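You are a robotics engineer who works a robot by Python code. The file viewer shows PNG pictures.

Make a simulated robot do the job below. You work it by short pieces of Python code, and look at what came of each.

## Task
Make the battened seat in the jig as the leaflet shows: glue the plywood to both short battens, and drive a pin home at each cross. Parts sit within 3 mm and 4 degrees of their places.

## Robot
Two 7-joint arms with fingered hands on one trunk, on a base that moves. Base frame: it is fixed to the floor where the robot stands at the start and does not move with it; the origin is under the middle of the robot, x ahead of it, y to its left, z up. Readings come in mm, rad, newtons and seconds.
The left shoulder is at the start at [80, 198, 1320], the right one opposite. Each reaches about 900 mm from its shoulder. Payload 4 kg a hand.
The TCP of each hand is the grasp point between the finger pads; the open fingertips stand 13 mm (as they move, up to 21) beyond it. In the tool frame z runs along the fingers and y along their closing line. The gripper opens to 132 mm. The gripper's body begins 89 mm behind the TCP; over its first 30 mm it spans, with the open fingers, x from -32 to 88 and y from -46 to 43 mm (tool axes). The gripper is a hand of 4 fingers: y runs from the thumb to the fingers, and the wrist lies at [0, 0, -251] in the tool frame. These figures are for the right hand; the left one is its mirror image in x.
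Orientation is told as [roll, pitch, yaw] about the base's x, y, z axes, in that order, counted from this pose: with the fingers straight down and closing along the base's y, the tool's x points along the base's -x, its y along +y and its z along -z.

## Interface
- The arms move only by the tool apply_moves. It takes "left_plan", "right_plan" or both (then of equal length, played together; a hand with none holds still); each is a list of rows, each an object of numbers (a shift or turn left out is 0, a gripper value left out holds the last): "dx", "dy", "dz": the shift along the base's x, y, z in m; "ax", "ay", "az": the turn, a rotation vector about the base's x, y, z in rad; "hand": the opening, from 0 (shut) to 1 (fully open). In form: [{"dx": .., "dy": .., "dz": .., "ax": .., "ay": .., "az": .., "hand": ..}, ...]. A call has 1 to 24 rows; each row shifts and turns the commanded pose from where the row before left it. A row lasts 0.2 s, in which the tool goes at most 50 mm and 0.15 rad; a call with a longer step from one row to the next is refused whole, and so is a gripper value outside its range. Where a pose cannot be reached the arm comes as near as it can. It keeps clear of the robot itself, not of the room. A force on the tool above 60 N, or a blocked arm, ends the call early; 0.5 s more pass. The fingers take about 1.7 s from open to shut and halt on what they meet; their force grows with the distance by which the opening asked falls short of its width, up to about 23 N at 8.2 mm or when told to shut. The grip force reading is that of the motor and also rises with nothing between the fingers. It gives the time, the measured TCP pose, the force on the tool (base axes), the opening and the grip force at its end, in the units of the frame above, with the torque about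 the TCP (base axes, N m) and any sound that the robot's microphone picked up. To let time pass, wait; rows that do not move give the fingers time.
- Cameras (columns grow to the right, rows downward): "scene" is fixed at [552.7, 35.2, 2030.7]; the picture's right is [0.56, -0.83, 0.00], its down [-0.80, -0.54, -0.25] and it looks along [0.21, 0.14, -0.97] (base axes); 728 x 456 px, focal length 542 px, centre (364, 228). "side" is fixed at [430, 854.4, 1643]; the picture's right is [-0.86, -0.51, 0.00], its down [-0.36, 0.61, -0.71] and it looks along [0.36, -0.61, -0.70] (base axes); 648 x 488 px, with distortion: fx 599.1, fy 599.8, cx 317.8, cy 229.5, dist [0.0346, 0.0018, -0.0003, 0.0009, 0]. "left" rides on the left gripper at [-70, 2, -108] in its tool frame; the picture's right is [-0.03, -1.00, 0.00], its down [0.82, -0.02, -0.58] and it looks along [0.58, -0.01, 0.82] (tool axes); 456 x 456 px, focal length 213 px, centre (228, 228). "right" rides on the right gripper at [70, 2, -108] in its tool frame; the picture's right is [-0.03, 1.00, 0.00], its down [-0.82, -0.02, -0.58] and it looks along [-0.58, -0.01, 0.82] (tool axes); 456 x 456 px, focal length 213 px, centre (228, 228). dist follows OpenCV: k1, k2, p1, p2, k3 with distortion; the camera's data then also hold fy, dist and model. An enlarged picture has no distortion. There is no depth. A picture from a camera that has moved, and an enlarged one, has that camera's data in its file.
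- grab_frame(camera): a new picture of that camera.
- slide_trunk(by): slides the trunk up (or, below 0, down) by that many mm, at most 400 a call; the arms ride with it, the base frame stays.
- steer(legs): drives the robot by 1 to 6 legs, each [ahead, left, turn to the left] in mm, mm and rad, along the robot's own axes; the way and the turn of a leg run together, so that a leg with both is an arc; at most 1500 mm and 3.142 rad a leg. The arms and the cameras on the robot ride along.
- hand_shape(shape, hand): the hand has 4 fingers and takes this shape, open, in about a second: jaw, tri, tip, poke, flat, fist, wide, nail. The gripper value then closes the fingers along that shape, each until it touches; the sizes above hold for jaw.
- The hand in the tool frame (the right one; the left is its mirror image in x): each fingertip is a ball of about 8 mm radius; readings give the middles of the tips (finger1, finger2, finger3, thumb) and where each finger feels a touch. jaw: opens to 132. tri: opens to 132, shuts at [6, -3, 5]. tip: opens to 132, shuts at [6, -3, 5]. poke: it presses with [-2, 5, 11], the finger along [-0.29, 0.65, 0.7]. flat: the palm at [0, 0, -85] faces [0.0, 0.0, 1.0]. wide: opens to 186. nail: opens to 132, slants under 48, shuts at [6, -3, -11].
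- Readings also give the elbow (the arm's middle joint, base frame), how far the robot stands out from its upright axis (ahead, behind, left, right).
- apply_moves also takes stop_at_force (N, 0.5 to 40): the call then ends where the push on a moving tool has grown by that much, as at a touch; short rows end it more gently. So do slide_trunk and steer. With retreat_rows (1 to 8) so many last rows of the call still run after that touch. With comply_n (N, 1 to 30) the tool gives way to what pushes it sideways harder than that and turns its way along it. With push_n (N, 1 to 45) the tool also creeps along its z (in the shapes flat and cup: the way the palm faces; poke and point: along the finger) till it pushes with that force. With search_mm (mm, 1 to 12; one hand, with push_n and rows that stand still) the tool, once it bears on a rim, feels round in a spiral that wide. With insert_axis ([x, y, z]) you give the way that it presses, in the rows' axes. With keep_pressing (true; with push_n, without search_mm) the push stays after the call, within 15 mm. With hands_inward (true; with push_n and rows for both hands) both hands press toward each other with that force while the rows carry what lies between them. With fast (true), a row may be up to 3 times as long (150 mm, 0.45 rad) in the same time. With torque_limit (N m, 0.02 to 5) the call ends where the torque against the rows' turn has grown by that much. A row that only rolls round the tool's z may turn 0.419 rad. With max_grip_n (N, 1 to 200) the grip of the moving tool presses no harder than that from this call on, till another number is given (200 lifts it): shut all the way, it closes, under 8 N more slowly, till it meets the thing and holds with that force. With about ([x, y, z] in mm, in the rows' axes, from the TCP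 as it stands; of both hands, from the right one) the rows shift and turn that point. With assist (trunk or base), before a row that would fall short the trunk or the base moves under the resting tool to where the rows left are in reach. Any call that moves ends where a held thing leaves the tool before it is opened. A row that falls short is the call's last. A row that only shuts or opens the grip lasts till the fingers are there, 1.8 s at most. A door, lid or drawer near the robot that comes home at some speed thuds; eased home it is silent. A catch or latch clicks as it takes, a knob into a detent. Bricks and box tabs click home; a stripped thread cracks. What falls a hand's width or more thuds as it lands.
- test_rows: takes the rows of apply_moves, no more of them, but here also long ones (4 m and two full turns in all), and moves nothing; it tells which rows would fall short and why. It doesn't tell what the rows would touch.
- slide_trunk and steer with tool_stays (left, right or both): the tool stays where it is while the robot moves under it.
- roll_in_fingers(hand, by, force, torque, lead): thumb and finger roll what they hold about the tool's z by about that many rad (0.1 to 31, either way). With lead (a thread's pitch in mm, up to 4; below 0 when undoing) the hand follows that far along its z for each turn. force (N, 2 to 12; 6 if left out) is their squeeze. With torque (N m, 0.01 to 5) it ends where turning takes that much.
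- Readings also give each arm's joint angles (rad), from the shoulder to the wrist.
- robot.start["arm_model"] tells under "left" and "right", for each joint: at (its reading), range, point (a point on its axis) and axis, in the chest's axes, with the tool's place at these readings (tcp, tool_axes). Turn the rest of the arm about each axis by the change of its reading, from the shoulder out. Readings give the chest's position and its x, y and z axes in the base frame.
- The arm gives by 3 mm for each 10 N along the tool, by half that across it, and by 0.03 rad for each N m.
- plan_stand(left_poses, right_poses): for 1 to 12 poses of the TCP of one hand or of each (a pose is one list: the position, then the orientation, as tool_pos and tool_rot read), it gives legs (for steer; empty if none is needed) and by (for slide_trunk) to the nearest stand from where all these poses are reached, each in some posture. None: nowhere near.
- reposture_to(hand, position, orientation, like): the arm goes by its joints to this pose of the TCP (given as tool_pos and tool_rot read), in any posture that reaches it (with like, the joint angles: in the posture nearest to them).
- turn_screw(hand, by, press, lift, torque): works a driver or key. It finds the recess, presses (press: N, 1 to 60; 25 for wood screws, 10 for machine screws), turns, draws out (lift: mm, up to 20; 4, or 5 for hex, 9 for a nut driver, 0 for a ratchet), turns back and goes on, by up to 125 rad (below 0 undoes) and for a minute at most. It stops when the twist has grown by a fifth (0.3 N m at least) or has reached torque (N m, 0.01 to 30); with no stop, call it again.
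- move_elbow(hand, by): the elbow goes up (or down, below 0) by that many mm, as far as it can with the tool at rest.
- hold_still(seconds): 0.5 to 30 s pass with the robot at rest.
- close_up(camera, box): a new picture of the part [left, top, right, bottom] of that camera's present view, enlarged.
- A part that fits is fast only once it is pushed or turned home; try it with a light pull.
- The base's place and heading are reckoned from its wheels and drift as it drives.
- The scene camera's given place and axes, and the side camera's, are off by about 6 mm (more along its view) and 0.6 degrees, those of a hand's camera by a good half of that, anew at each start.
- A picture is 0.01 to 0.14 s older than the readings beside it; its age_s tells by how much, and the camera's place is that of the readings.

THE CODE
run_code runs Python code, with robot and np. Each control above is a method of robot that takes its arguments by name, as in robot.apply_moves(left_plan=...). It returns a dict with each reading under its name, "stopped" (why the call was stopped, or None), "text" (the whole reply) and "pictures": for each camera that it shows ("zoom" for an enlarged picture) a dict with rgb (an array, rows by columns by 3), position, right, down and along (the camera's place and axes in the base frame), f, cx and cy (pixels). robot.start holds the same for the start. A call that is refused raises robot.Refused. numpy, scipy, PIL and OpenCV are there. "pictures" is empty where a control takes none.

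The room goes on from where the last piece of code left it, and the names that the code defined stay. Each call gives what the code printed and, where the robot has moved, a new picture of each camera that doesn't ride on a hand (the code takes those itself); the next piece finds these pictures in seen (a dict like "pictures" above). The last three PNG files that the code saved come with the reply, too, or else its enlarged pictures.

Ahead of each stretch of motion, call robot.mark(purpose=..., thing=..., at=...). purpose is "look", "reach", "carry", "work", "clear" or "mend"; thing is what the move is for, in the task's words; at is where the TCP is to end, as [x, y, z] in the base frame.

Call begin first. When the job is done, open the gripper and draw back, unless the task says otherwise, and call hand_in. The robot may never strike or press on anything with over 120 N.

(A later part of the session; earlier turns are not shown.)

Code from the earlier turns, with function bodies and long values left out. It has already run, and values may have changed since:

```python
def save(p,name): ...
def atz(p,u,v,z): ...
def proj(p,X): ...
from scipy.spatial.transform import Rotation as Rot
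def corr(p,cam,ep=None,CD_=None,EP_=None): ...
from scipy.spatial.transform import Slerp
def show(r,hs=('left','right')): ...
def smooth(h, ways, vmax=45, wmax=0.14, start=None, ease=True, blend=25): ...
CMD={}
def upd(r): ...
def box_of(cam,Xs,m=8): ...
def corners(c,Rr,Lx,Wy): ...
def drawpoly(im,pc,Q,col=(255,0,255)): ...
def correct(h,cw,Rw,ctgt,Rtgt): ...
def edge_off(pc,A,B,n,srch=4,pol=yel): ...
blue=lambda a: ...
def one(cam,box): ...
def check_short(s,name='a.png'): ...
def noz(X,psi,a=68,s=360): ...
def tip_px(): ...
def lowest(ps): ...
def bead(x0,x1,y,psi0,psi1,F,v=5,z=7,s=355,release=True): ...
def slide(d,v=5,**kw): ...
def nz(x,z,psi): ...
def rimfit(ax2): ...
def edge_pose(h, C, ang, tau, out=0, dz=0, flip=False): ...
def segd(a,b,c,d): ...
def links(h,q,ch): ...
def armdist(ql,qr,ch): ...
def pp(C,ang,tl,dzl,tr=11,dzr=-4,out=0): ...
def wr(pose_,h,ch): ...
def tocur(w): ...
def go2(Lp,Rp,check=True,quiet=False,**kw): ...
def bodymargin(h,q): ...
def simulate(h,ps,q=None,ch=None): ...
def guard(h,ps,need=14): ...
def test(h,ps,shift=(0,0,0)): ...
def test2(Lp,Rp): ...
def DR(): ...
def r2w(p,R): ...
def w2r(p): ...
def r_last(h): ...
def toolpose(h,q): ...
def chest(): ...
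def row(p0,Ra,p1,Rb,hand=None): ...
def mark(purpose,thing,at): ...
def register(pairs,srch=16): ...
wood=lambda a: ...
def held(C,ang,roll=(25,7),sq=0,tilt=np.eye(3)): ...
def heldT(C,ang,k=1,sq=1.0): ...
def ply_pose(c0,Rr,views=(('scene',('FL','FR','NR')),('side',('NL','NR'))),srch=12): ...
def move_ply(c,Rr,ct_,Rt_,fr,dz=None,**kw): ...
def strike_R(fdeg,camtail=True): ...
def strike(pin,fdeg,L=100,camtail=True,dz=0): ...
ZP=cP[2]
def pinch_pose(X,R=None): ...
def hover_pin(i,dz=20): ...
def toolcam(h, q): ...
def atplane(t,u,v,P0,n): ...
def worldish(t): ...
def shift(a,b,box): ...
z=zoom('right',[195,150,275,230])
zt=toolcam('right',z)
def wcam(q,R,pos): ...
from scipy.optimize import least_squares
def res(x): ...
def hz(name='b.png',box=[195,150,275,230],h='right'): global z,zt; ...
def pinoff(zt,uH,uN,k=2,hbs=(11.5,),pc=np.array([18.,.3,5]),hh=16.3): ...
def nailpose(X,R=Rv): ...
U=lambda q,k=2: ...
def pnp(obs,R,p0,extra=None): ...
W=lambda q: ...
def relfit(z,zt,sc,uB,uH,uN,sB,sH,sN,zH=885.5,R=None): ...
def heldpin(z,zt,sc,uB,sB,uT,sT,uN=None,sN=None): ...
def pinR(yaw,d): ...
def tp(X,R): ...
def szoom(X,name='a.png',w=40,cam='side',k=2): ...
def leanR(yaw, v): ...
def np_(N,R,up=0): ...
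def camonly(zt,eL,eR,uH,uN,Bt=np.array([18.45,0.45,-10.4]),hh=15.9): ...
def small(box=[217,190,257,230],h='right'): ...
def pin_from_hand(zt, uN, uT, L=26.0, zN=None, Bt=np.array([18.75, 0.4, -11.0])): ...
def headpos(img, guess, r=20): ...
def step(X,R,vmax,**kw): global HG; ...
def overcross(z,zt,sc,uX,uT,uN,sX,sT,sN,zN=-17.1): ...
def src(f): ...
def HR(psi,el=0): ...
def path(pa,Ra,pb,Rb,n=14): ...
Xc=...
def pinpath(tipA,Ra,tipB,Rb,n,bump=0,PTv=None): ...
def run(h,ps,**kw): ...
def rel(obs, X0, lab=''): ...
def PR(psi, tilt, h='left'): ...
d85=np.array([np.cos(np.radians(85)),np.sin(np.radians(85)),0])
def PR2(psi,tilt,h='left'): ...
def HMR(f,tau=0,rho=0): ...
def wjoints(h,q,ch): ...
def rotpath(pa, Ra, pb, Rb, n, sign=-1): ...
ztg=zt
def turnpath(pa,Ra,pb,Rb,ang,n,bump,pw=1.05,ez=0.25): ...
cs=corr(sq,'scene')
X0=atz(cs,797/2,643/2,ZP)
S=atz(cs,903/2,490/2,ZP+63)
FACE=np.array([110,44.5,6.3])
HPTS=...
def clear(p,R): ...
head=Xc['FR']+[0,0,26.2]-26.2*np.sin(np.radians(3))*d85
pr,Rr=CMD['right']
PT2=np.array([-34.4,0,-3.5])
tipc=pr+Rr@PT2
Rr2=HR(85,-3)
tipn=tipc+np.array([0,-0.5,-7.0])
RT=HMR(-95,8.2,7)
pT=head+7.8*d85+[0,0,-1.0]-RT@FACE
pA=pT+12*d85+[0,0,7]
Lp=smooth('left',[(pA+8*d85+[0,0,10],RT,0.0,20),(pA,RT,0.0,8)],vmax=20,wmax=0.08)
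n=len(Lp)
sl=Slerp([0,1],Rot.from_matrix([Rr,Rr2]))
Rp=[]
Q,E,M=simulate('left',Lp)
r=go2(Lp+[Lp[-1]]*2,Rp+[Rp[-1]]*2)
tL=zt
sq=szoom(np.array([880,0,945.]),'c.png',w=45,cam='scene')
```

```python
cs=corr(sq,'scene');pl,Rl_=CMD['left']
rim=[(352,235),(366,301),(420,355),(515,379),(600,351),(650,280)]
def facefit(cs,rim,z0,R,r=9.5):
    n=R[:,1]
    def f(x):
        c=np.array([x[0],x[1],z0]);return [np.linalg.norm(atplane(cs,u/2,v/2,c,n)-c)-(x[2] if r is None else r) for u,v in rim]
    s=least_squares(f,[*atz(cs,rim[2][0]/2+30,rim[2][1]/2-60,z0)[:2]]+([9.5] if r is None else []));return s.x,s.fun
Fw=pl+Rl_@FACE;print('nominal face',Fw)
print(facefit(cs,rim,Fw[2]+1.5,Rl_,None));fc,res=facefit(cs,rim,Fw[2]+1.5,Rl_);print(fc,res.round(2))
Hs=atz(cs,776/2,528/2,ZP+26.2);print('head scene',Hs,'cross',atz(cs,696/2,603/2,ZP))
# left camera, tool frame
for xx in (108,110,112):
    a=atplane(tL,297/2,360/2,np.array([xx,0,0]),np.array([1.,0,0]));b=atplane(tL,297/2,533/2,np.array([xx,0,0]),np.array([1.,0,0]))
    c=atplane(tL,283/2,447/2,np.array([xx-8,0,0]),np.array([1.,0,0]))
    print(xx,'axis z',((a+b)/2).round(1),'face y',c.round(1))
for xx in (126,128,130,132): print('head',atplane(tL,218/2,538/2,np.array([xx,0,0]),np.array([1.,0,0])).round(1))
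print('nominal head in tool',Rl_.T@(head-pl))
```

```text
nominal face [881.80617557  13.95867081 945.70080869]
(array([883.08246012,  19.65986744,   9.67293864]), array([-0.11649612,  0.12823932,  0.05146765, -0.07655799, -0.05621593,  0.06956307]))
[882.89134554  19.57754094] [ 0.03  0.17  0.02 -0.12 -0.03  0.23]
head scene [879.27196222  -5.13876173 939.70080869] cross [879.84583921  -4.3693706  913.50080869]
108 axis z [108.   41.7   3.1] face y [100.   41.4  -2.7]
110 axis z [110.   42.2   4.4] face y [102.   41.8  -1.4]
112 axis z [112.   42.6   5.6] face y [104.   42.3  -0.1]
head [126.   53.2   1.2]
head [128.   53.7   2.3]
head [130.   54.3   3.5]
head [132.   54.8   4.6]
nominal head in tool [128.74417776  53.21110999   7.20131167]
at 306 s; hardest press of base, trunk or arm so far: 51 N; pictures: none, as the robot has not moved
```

```python
pl,Rl_=CMD['left'];lat=np.array([0.996,-0.087,0])
tg=pl-16.3*d85+[0,0,-6.5]-0.3*lat
mark('reach','hammer over the pin at the far right cross',tg)
r=run('left',[(pl+(tg-pl)*u+[0,0,-2*np.sin(np.pi*u)],Rl_) for u in (0.3,0.6,0.85,1,1,1)],stop_at_force=3.5)
print(r['right_mean force'])
hz('a.png',[197,200,277,280],'right');zh=z;tR=zt
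hz('b.png',[148,300,208,360],'left');zl=z;tL=zt
sq=szoom(np.array([880,0,945.]),'c.png',w=45,cam='scene')
```

```text
t 307.6 stopped: None
  left [889.8, 117.3, 970.2] [-82.7   8.   85.6] F [0.3, -0.5, -3.1] T [0.2, -0.02, 0.0] gap 18.2 grip 23.3 q [-0.305, -0.422, 0.166, 2.084, -0.377, -0.501, -2.384]
  >> left joints allow a turn about the tool's z of: [1.396, -5.411] | hardest press of base, trunk or arm so far: 51 N | stops so far: 2
 tips [[-18.0, 18.0, 5.1], [18.4, 18.1, 4.6], [18.2, -14.6, 3.7], [-17.7, -16.3, 5.4]] touch [[-18.4, 13.5, 5.0], [17.6, 13.0, 3.8], [17.9, -11.5, 3.7], [-18.3, -11.4, 5.7]] meanF [-0.07, 0.13, -2.73]
[0.11, -0.41, 2.74]
at 308 s; hardest press of base, trunk or arm so far: 51 N; pictures: scene, side, a.png, b.png, c.png
```

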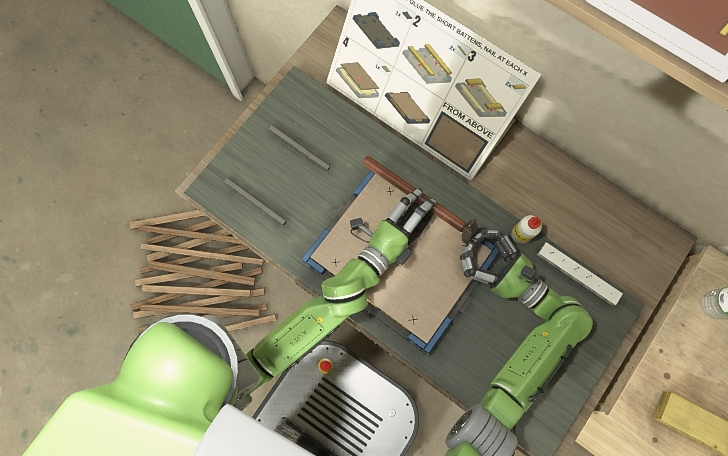

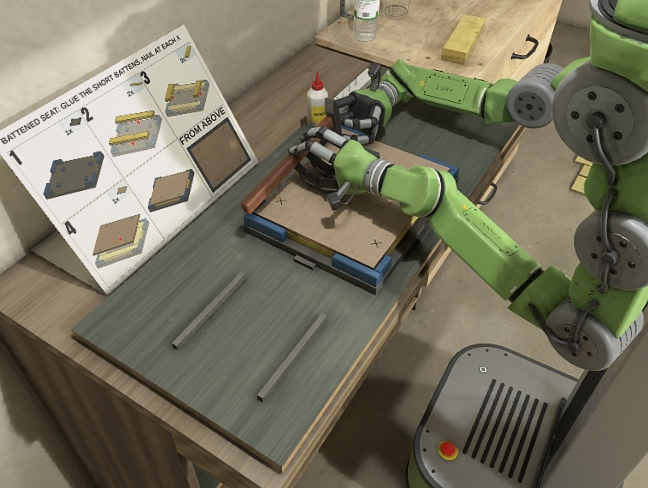

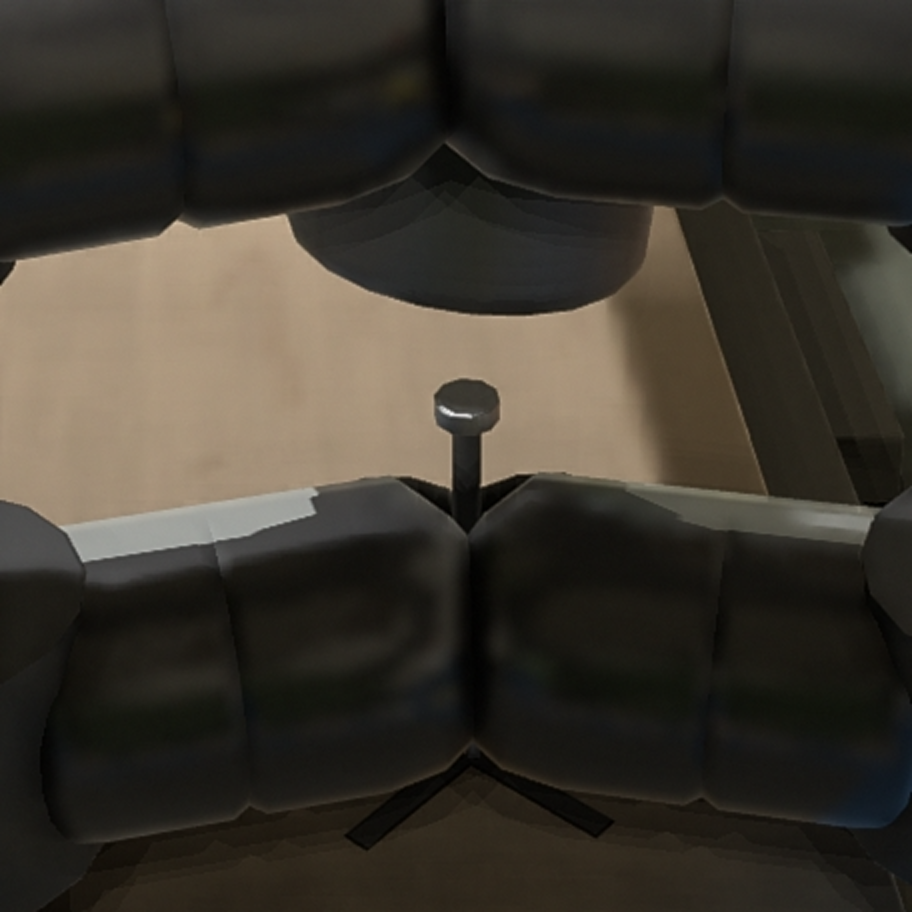

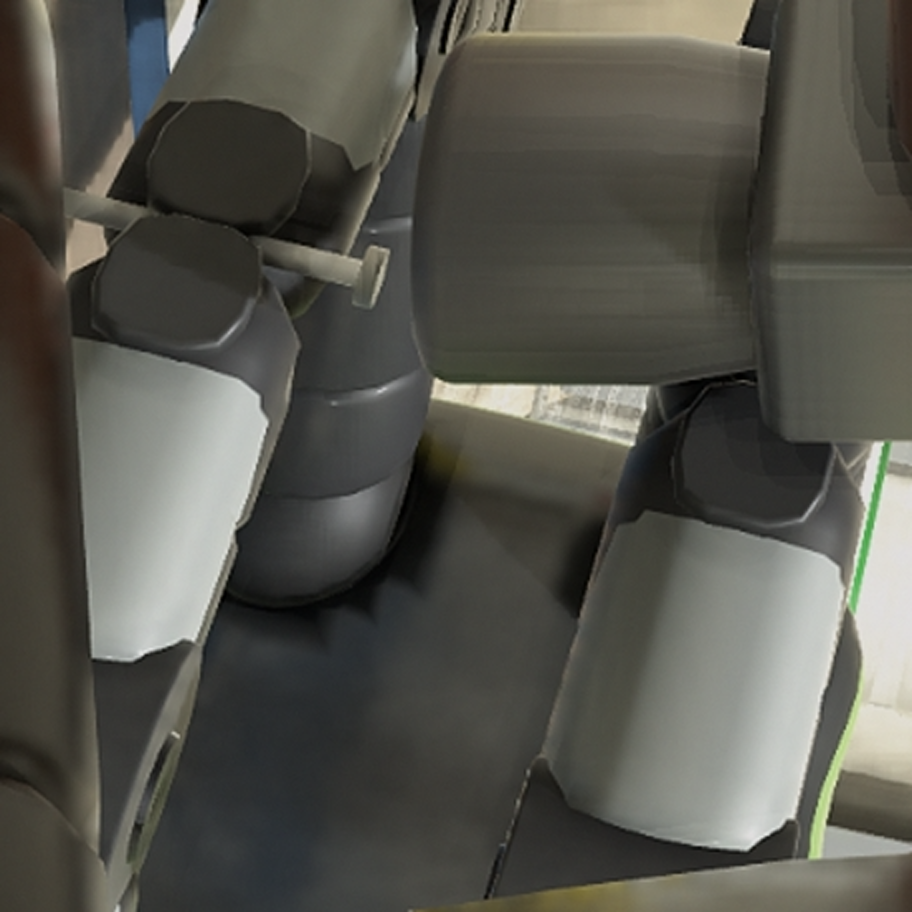

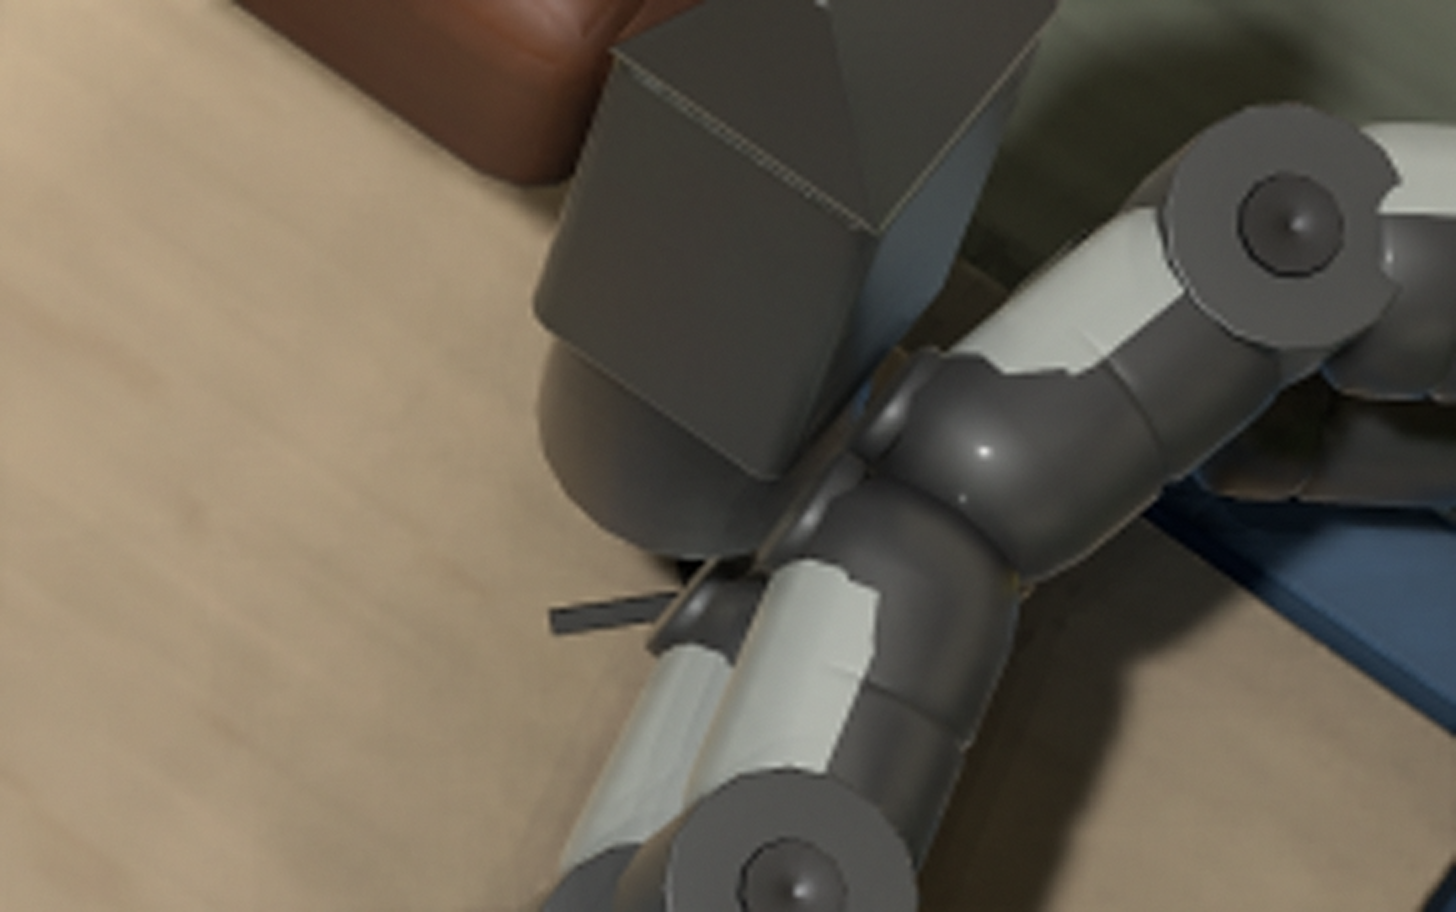

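```python
cs=corr(sq,'scene');pl,Rl_=CMD['left']
rim=[(538,410),(553,478),(610,535),(690,558),(750,552)]
for z0 in (943,944.5):
    fc,res=facefit(cs,rim,z0,Rl_);D=np.r_[fc,z0]-Hs;print(z0,fc,res.round(2),'out',D@d85,'lat',D@lat)
for zz in (-6,-5,-4,-3): print('rim in right tool',atplane(tR,467/2,311/2,np.array([0,0,zz]),np.array([0,0,1.])).round(1))
print('head',atplane(tR,467/2,400/2,np.array([0,0,-3.5]),np.array([0,0,1.])).round(1))
for xx in (114,116,118): print('head in left tool',atplane(tL,384/2,279/2,np.array([xx,0,0]),np.array([1.,0,0])).round(1))
print('face',atplane(tL,413/2,240/2,np.array([100,0,0]),np.array([1.,0,0])).round(1))
```

```text
943 [880.84770308   3.36164252] [ 0.01  0.06 -0.04 -0.11  0.12] out 8.605392508569537 lat 0.829902729652065
944.5 [880.4072226    3.40273288] [ 0.01  0.06 -0.04 -0.1   0.12] out 8.607936107809639 lat 0.3876093077729535
rim in right tool [-0.6  0.9 -6. ]
rim in right tool [-1.3  0.9 -5. ]
rim in right tool [-2.  1. -4.]
rim in right tool [-2.7  1.  -3. ]
head [-8.1  1.  -3.5]
head in left tool [114.   45.6   1.6]
head in left tool [116.   46.1   2.8]
head in left tool [118.   46.6   4.1]
face [100.   41.   -4.5]
at 308 s; hardest press of base, trunk or arm so far: 51 N; pictures: none, as the robot has not moved
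```

```python
ax=np.sin(np.radians(7.5))*d85+np.cos(np.radians(7.5))*np.array([0,0,1.])
pl,Rl_=CMD['left'];pC=pl-4.7*ax   # contact pose of the TCP
def extra(r): return [l for l in r['text'].split('\n') if not l.startswith(('left_','right_','chest','trunk','robot','stands','left joints','right joints'))]
mark('work','tap the pin at the far right cross',pC)
r=run('left',[(pC+20*ax,Rl_),(pC+36*ax,Rl_),(pC+36*ax,Rl_),(pC-12*ax,Rl_),(pC+36*ax,Rl_),(pC+36*ax,Rl_),(pC+36*ax,Rl_)])
print(r['right_mean force'],r.get('right_touch'),extra(r))
hz('a.png',[207,215,267,275],'right');zh=z;tR=zt
hz('b.png',[128,290,208,370],'left');zl=z;tL=zt
```

```text
t 309.2 stopped: None
  left [889.6, 121.7, 1001.5] [-82.7   8.   85.6] F [-0.7, 0.2, -3.1] T [0.19, -0.01, -0.01] gap 18.2 grip 23.4 q [-0.29, -0.456, 0.25, 2.131, -0.236, -0.595, -2.484]
  >> left joints allow a turn about the tool's z of: [0.524, -5.411] | hardest press of base, trunk or arm so far: 51 N | stops so far: 2
 tips [[-18.0, 18.0, 5.1], [18.4, 18.1, 4.6], [18.2, -14.6, 3.7], [-17.7, -16.3, 5.4]] touch [[-17.9, 13.3, 4.1], [18.3, 13.3, 3.7], [17.9, -11.4, 3.5], [-18.1, -11.3, 5.0]] meanF [-0.09, 0.07, -2.26]
[0.11, -0.51, 2.53] [None, [-17.7, -1.0, -5.4], [-18.9, -0.3, -5.1], None] ['t: 309.2', 'hardest press of base, trunk or arm so far: 51 N', 'stops so far: 2']
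at 309 s; hardest press of base, trunk or arm so far: 51 N; pictures: scene, side, a.png, b.png
```

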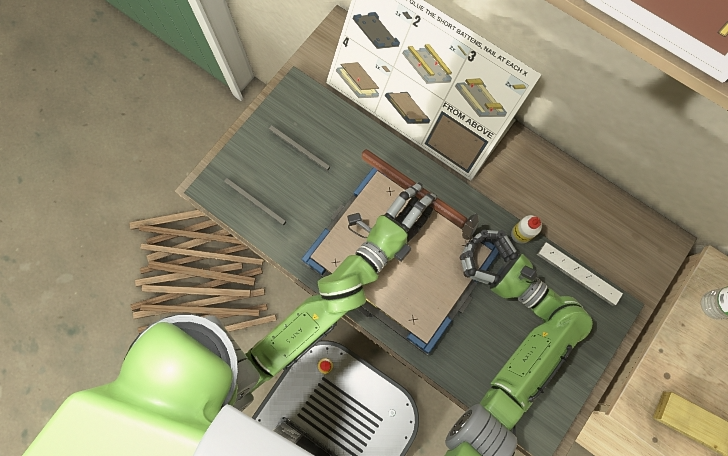

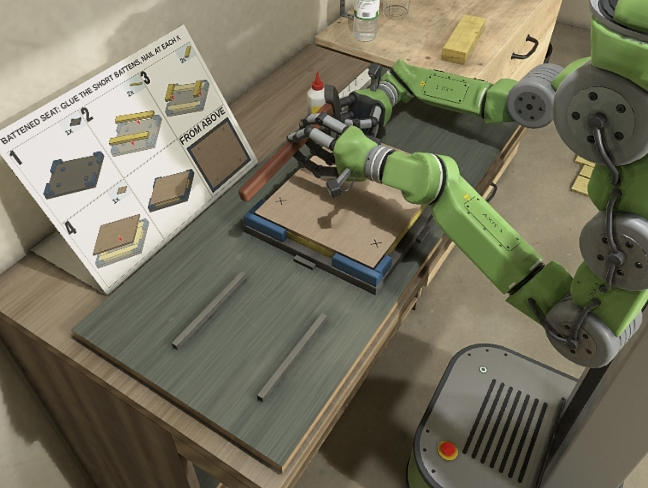

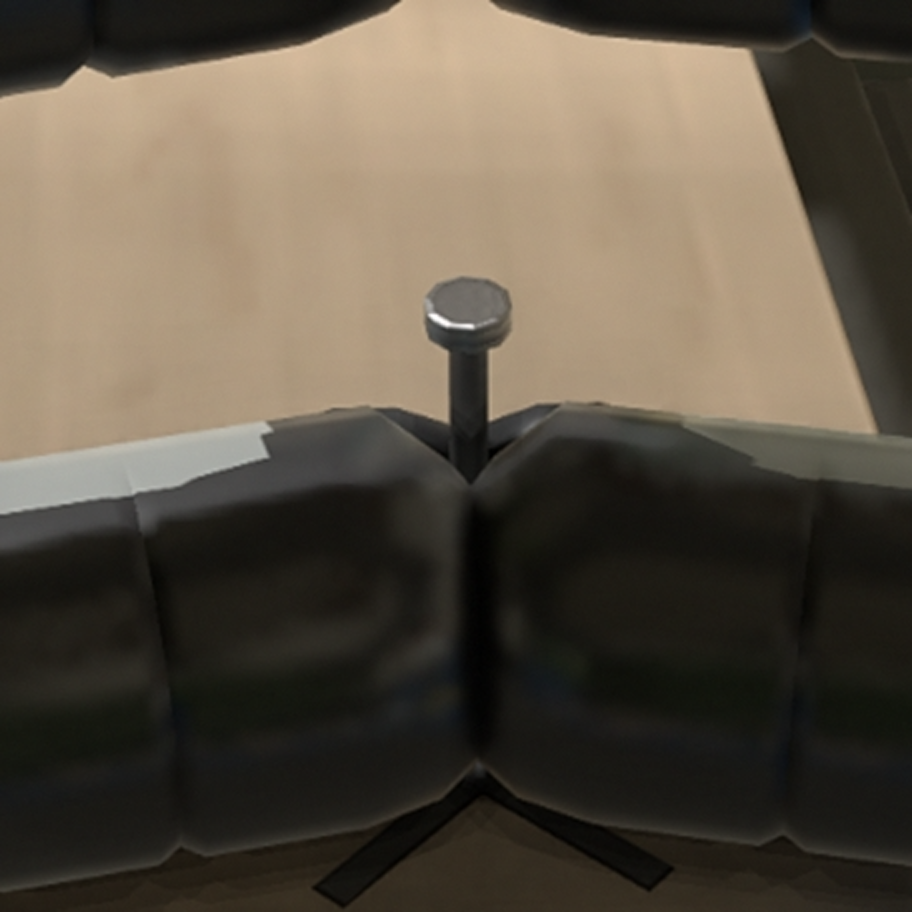

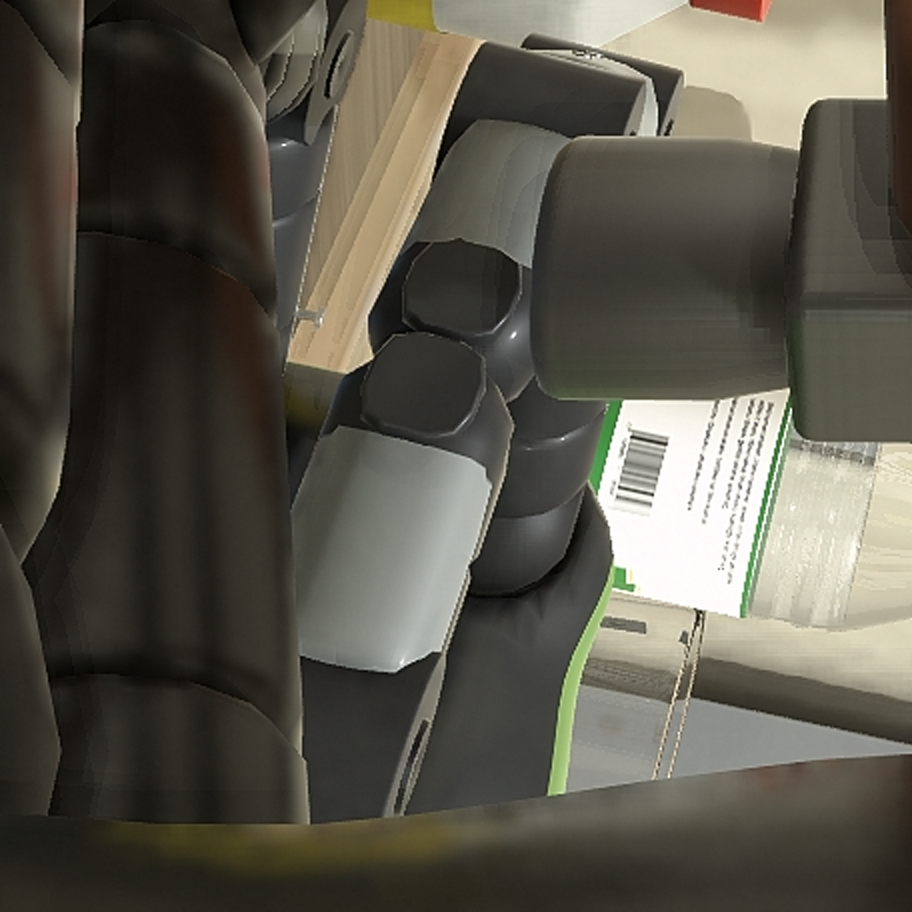

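```python
def tapV(top,bot,hold=0,n=1,end=None):
    pl,R=CMD['left'];ps=[]
    for i in range(n):
        ps+=[(pC+top*ax,R)]*2+[(pC+bot*ax,R)]*(1+hold)
    e=top if end is None else end
    ps+=[(pC+top*ax,R)]+[(pC+e*ax,R)]*2
    r=run('left',ps,fast=True)
    print('right',r['right_mean force'],r.get('right_touch'),extra(r))
    return r
r=tapV(52,-28)
hz('a.png',[207,215,267,275],'right');zh=z;tR=zt
hz('b.png',[128,290,208,370],'left');zl=z;tL=zt
```

```text
t 310.7 stopped: None
  left [890.2, 123.7, 1018.5] [-82.7   8.   85.6] F [0.0, 0.4, -2.8] T [0.18, 0.01, 0.02] gap 18.3 grip 23.1 q [-0.281, -0.476, 0.309, 2.143, -0.176, -0.648, -2.519]
  >> left joints allow a turn about the tool's z of: [0.349, -5.411] | hardest press of base, trunk or arm so far: 51 N | stops so far: 2
 tips [[-18.6, 17.1, 5.5], [18.4, 18.1, 4.6], [18.2, -14.6, 3.7], [-17.7, -16.3, 5.4]] touch [[-17.8, 12.7, 4.8], [19.4, 12.6, 4.8], [17.9, -10.8, 3.3], [-18.1, -11.6, 5.2]] meanF [0.05, 0.31, -2.02]
right [-0.17, -0.41, 2.97] [None, [-18.9, -0.2, -5.2], [-17.6, 0.2, -5.3], None] ['t: 310.7', 'hardest press of base, trunk or arm so far: 51 N', 'stops so far: 2']
at 311 s; hardest press of base, trunk or arm so far: 51 N; pictures: scene, side, a.png, b.png
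```

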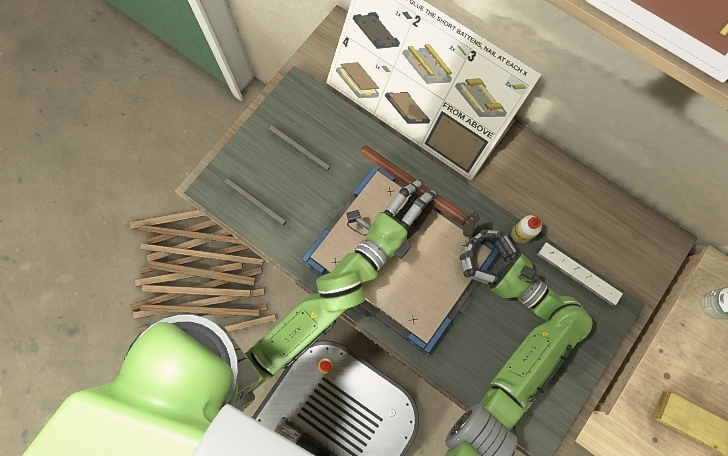

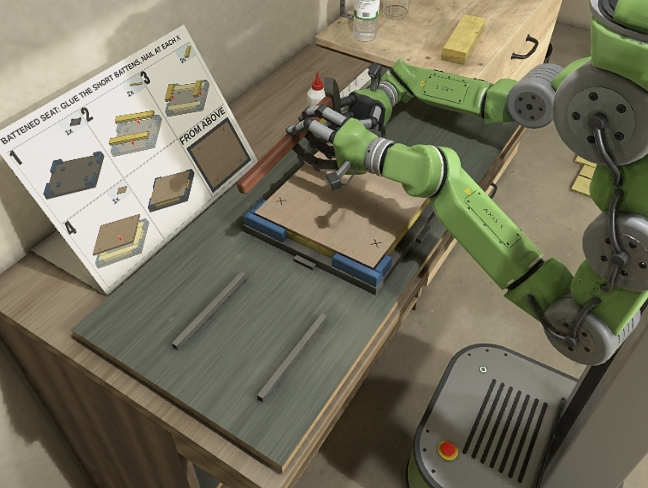

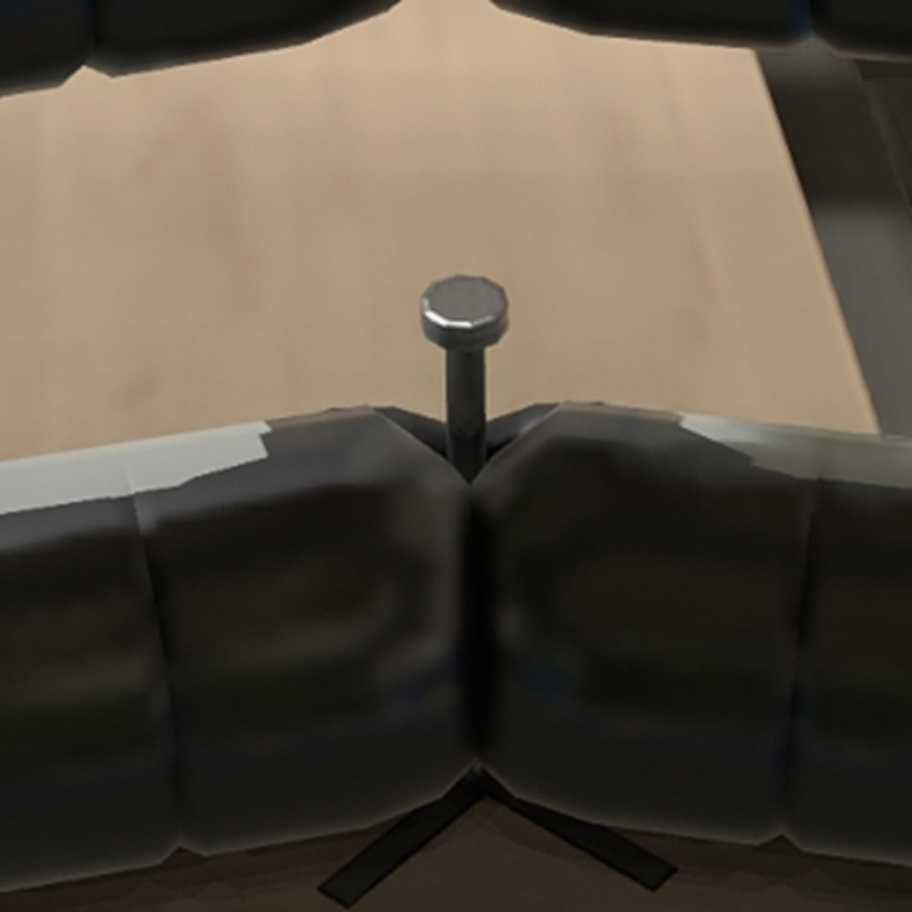

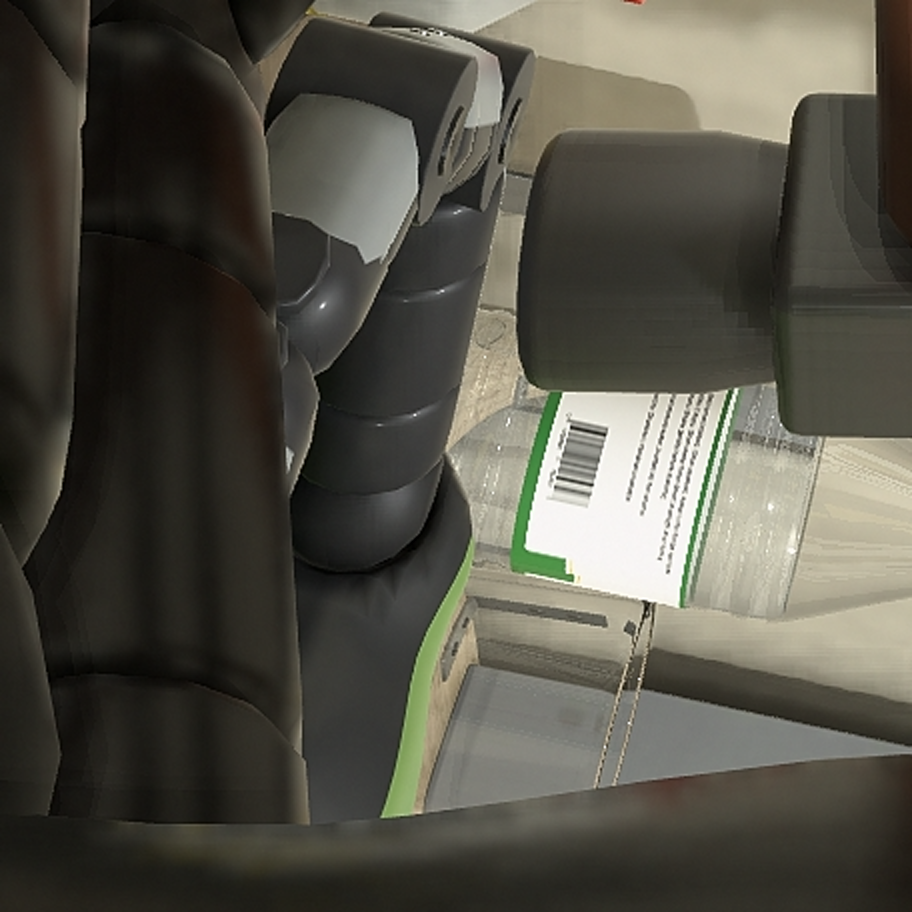

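```python
pC=pC+[0,0,1.0]-0.6*lat
r=tapV(50,-40)
hz('a.png',[207,215,267,275],'right');zh=z;tR=zt
hz('b.png',[128,290,208,370],'left');zl=z;tL=zt
```

```text
t 312.2 stopped: None
  left [889.4, 123.2, 1016.3] [-82.6   8.   85.5] F [-0.3, -0.6, -2.3] T [0.17, -0.02, -0.03] gap 19.1 grip 22.7 q [-0.283, -0.492, 0.333, 2.124, -0.185, -0.639, -2.513]
  >> left joints allow a turn about the tool's z of: [0.349, -5.411] | hardest press of base, trunk or arm so far: 51 N | stops so far: 2
 tips [[-18.6, 17.1, 5.5], [18.4, 18.1, 4.6], [18.2, -14.6, 3.7], [-17.8, -17.1, 4.2]] touch [[-17.9, 12.7, 5.4], [19.2, 12.3, 4.7], [18.2, -10.7, 4.3], [-17.9, -11.7, 5.1]] meanF [-0.26, 0.44, -2.14]
right [0.0, -0.13, 3.26] [None, [-17.6, 0.1, -4.8], [-18.5, -0.2, -4.7], None] ['t: 312.2', 'hardest press of base, trunk or arm so far: 51 N', 'stops so far: 2']
at 312 s; hardest press of base, trunk or arm so far: 51 N; pictures: scene, side, a.png, b.png
```

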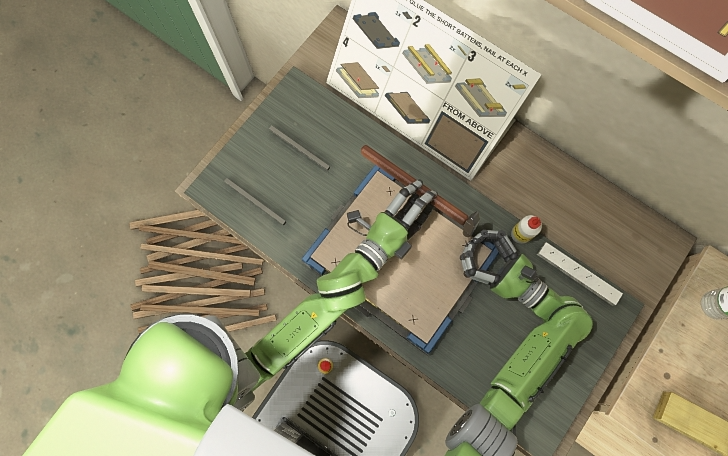

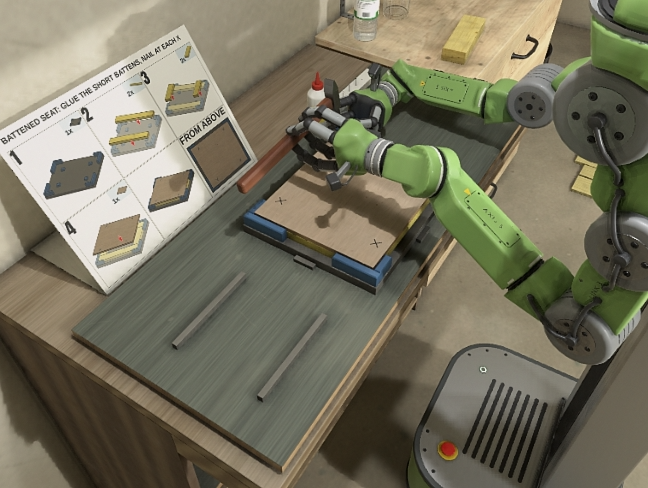

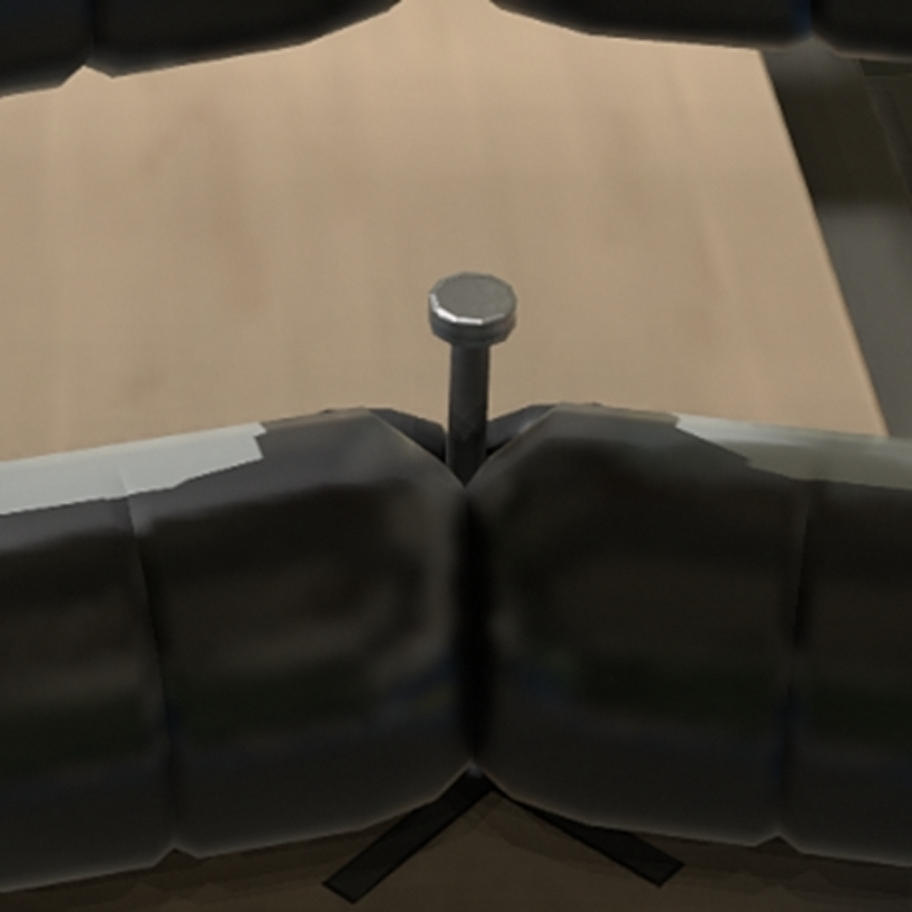

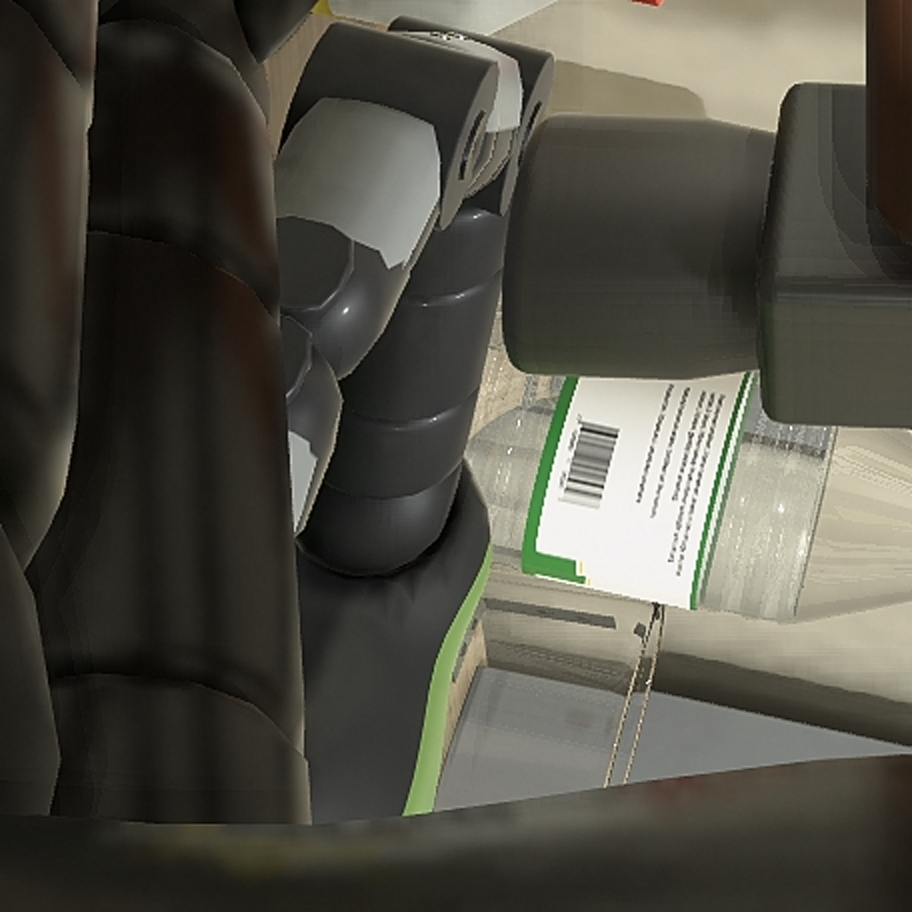

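```python
Z=np.array([0,0,1.])
ref={'pb_hb':((576,333),14.7),'pb_ht':((588,480),-4.3),'pb_ot':((578,574),-4.3),'pt_hb':((747,373),14.7),'pt_ht':((769,521),-4.3),'pt_ot':((765,538),-4.3),'bl_ht':((252,481),-4.0)}
HM={k:atplane(ztg,u/2,v/2,np.array([0,0,zz]),Z) for k,((u,v),zz) in ref.items()}
for k in HM: print(k,HM[k].round(1))
print('face',atplane(ztg,72/2,465/2,np.array([0,0,-1.5]),Z).round(1))
hz('b.png',[168,270,288,360],'left');zl=z;tL=zt
p=robot.grab_frame(camera='left')['pictures']['left'];save(U(p,2),'c.png');tF=toolcam('left',p)
```

```text
pb_hb [101.3 -19.9  14.7]
pb_ht [102.7 -20.2  -4.3]
pb_ot [123.  -20.5  -4.3]
pt_hb [109.  -42.5  14.7]
pt_ht [110.8 -42.5  -4.3]
pt_ot [114.5 -42.5  -4.3]
bl_ht [104.2  18.8  -4. ]
face [105.4  40.2  -1.5]
at 312 s; hardest press of base, trunk or arm so far: 51 N; pictures: b.png, c.png
```

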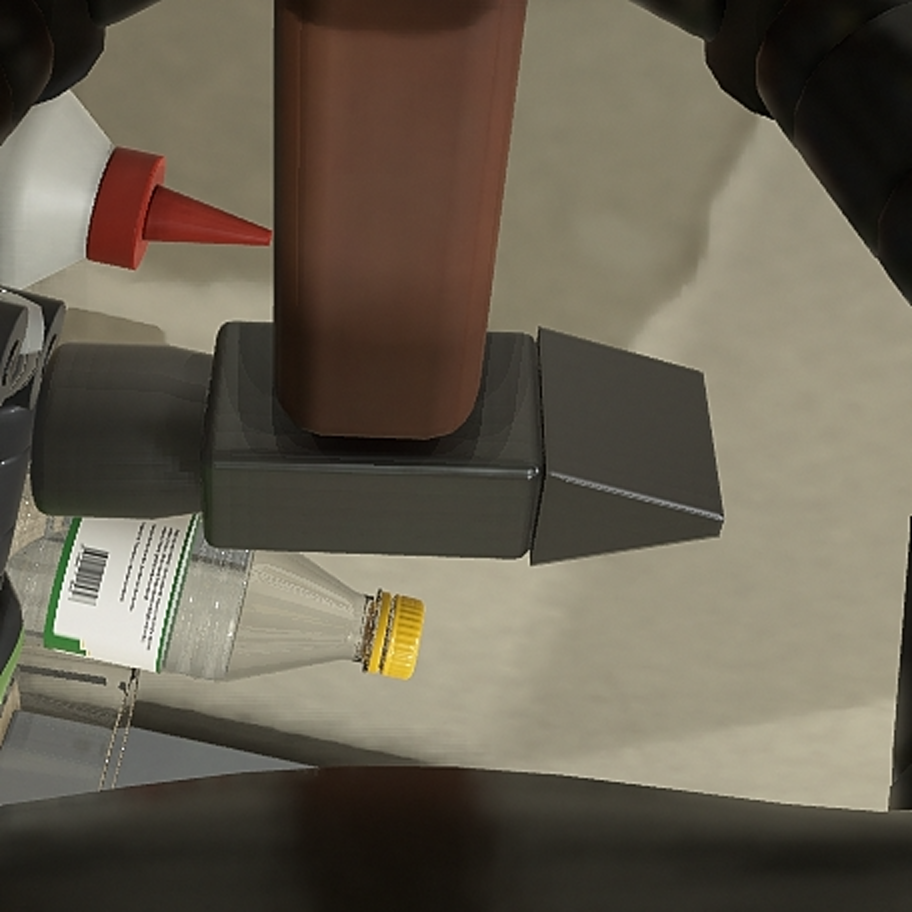

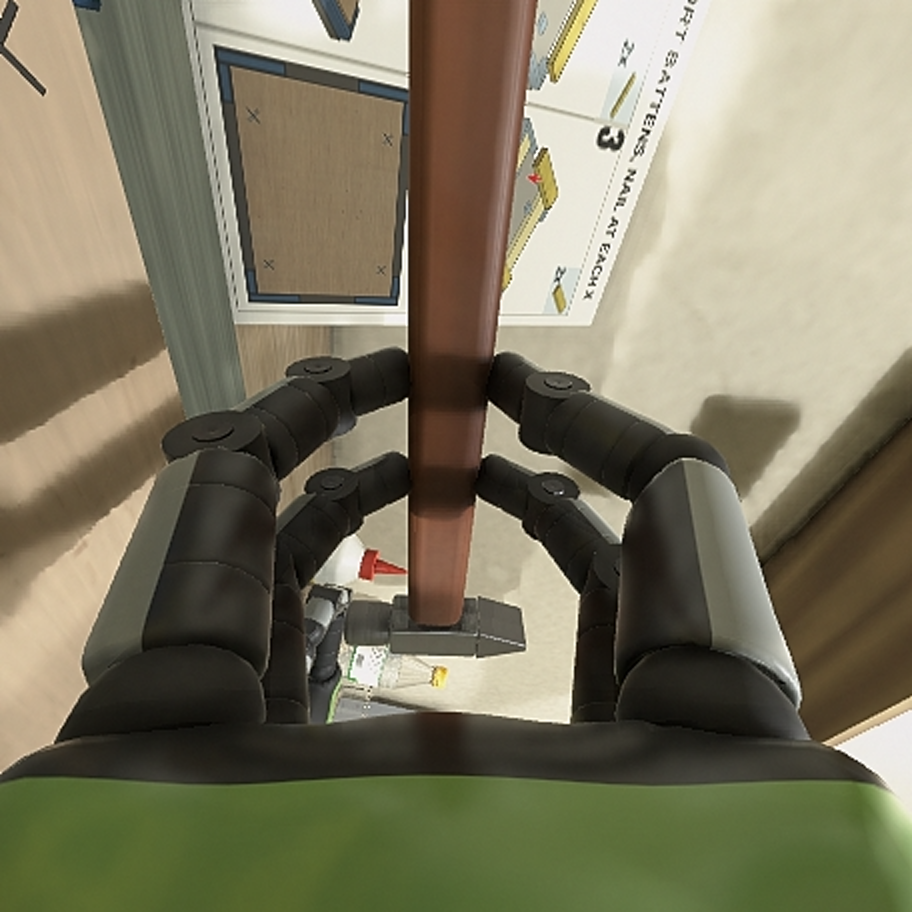

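```python
c0=np.array(ztg['position'])
HM={k:c0+(v-c0)*0.978 for k,v in HM.items()}
hx=(HM['pt_ht'][0]+HM['pt_ot'][0])/2;hz_=(HM['pt_ht'][2]+HM['pt_hb'][2])/2
FACE0=np.array([hx+0.8,39.6,hz_]);print(FACE0,{k:v.round(1) for k,v in HM.items()})
GC=np.array([0,1,4.7])
def hamfit(t,obs):
    def T(x,P): return GC+Rot.from_rotvec(x[:3]).apply(P-GC)+x[3:6]
    def f(x):
        e=[]
        for k,(u,v) in obs.items(): e+=list((np.array(proj(t,T(x,HM[k])))*2-[u,v])/1.5)
        return np.r_[e,x[3]/2,x[4]/0.5,x[5]/0.5]
    s=least_squares(f,np.zeros(6));x=s.x
    print('rot deg',np.degrees(x[:3]).round(2),'shift',x[3:].round(2),'res',np.abs(s.fun[:-3]).max().round(1),'face',T(x,FACE0).round(1))
    return T(x,FACE0),Rot.from_rotvec(x[:3]).as_matrix()
FACE,RG=hamfit(tL,{'pb_hb':(539,327),'pb_ht':(549,473),'pb_ot':(531,565),'pt_hb':(703,373),'pt_ht':(723,518),'pt_ot':(720,536),'bl_ht':(217,464)})
_=hamfit(tL,{'pb_hb':(566,327),'pb_ht':(577,472),'pb_ot':(564,565),'pt_hb':(731,367),'pt_ht':(754,513),'pt_ot':(751,532),'bl_ht':(243,469)})
Xn=np.array([1.,0,0])
for (u,v) in [(212,433),(162,445),(318,369),(286,372),(82,668)]: print(atplane(tF,u/2,v/2,np.array([-28.5 if u>100 else -20,0,0]),Xn).round(1))
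```

```text
[109.43124597  39.6          2.64321781] {'pb_hb': array([ 97.5, -19.5,  11.9]), 'pb_ht': array([ 98.9, -19.7,  -6.6]), 'pb_ot': array([118.8, -20.1,  -6.6]), 'pt_hb': array([105.1, -41.5,  11.9]), 'pt_ht': array([106.8, -41.5,  -6.6]), 'pt_ot': array([110.4, -41.5,  -6.6]), 'bl_ht': array([100.4,  18.4,  -6.4])}
rot deg [ 0.09 -0.87  2.79] shift [ 0.76 -0.5   0.36] res 1.8 face [108.2  44.4   4.7]
rot deg [-0.01 -0.66  0.92] shift [ 0.4  -0.38  0.29] res 1.9 face [109.2  41.    4.2]
[-28.5  42.6 -47. ]
[-28.5  49.1 -51. ]
[-28.5  31.2 -18.7]
[-28.5  37.9 -20.8]
[-20.   42.9 -84.7]
at 312 s; hardest press of base, trunk or arm so far: 51 N; pictures: none, as the robot has not moved
```

```python
pr,Rr=CMD['right'];PIN_=np.array([-18,0,-3.5])
pin0=pr+Rr@PIN_;Rr3=HR(85,-5);pin1=pin0+1.6*d85
sl=Slerp([0,1],Rot.from_matrix([Rr,Rr3]))
pl,Rl_=CMD['left']
# contact pose of the old geometry gives the head's place in the left hand's own frame
Fold=np.array([109.2,41.0,4.2])
pC0=pC-np.array([0,0,1.0])+0.6*lat
headL=pC0+Rl_@Fold-8.0*d85-0.5*lat+[0,0,0.8];print('head in left cmd frame',headL,head)
headL2=headL+2.6*d85
RT=HMR(-95,3.8,10)
pC=headL2+8.2*d85+[0,0,-0.2]-RT@FACE
print(pC,clear(pC,RT))
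tg=pC+[0,0,5]+2.0*d85
Lp=smooth('left',[(tg+[0,0,12]+2*d85,RT,0.0,15),(tg,RT,0.0,6)],vmax=15,wmax=0.05)
n=len(Lp);Rp=[]
for k in range(1,n+1):
    u=min(1,k/3);R=sl(u).as_matrix();Rp.append((pin0+(pin1-pin0)*u-R@PIN_,R))
mark('reach','hammer over the pin at the far right cross',tg)
r=go2(Lp+[Lp[-1]]*2,Rp+[Rp[-1]]*2)
hz('a.png',[207,215,267,275],'right');zh=z;tR=zt
hz('b.png',[148,300,208,360],'left');zl=z;tL=zt
sq=szoom(np.array([880,0,945.]),'c.png',w=45,cam='scene')
```

```text
head in left cmd frame [877.29211154  -9.34205758 938.92046806] [880.08049187  -5.76598422 939.70080869]
[890.33001025 111.69871247 976.00911829] {'knO': 18.2, 'knI': 21.9, 'dkO': 22.9, 'body': 29.7, 'body2': 38.9, 'box': 69.0, 'cam': 59.8, 'wrist': 52.0, 'tail': 42.4}
t 313.6 stopped: None
  left [891.4, 118.4, 982.2] [-79.8   3.9  84.9] F [-0.4, -0.3, -2.7] T [0.18, -0.01, 0.0] gap 18.9 grip 23.2 q [-0.295, -0.478, 0.312, 2.065, -0.211, -0.623, -2.557]
  right [879.3, -1.4, 947.9] [179.7  85.3  84.3] F [0.3, -2.0, 4.3] T [-0.09, 0.0, 0.0] gap 0.0 grip 5.3 q [0.15, 0.016, 0.7, 0.689, 2.306, -2.002, 0.499]
  >> left joints allow a turn about the tool's z of: [0.349, -5.585] | right joints allow a turn about the tool's z of: [2.618, -3.491] | hardest press of base, trunk or arm so far: 51 N | stops so far: 2
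   left read-cmd [-2.   1.5  1.2] meanF [0.63, 0.04, -2.65] touch [[-17.9, 12.4, 4.8], [18.8, 12.6, 4.0], [17.3, -11.4, 3.8], [-18.1, -12.4, 5.8]]
   right read-cmd [-1.9 -1.5  2.7] meanF [-0.77, -1.19, 4.39] touch [None, [-17.6, 0.2, -5.7], [-18.0, -0.3, -4.5], None]
at 314 s; hardest press of base, trunk or arm so far: 51 N; pictures: scene, side, a.png, b.png, c.png
```

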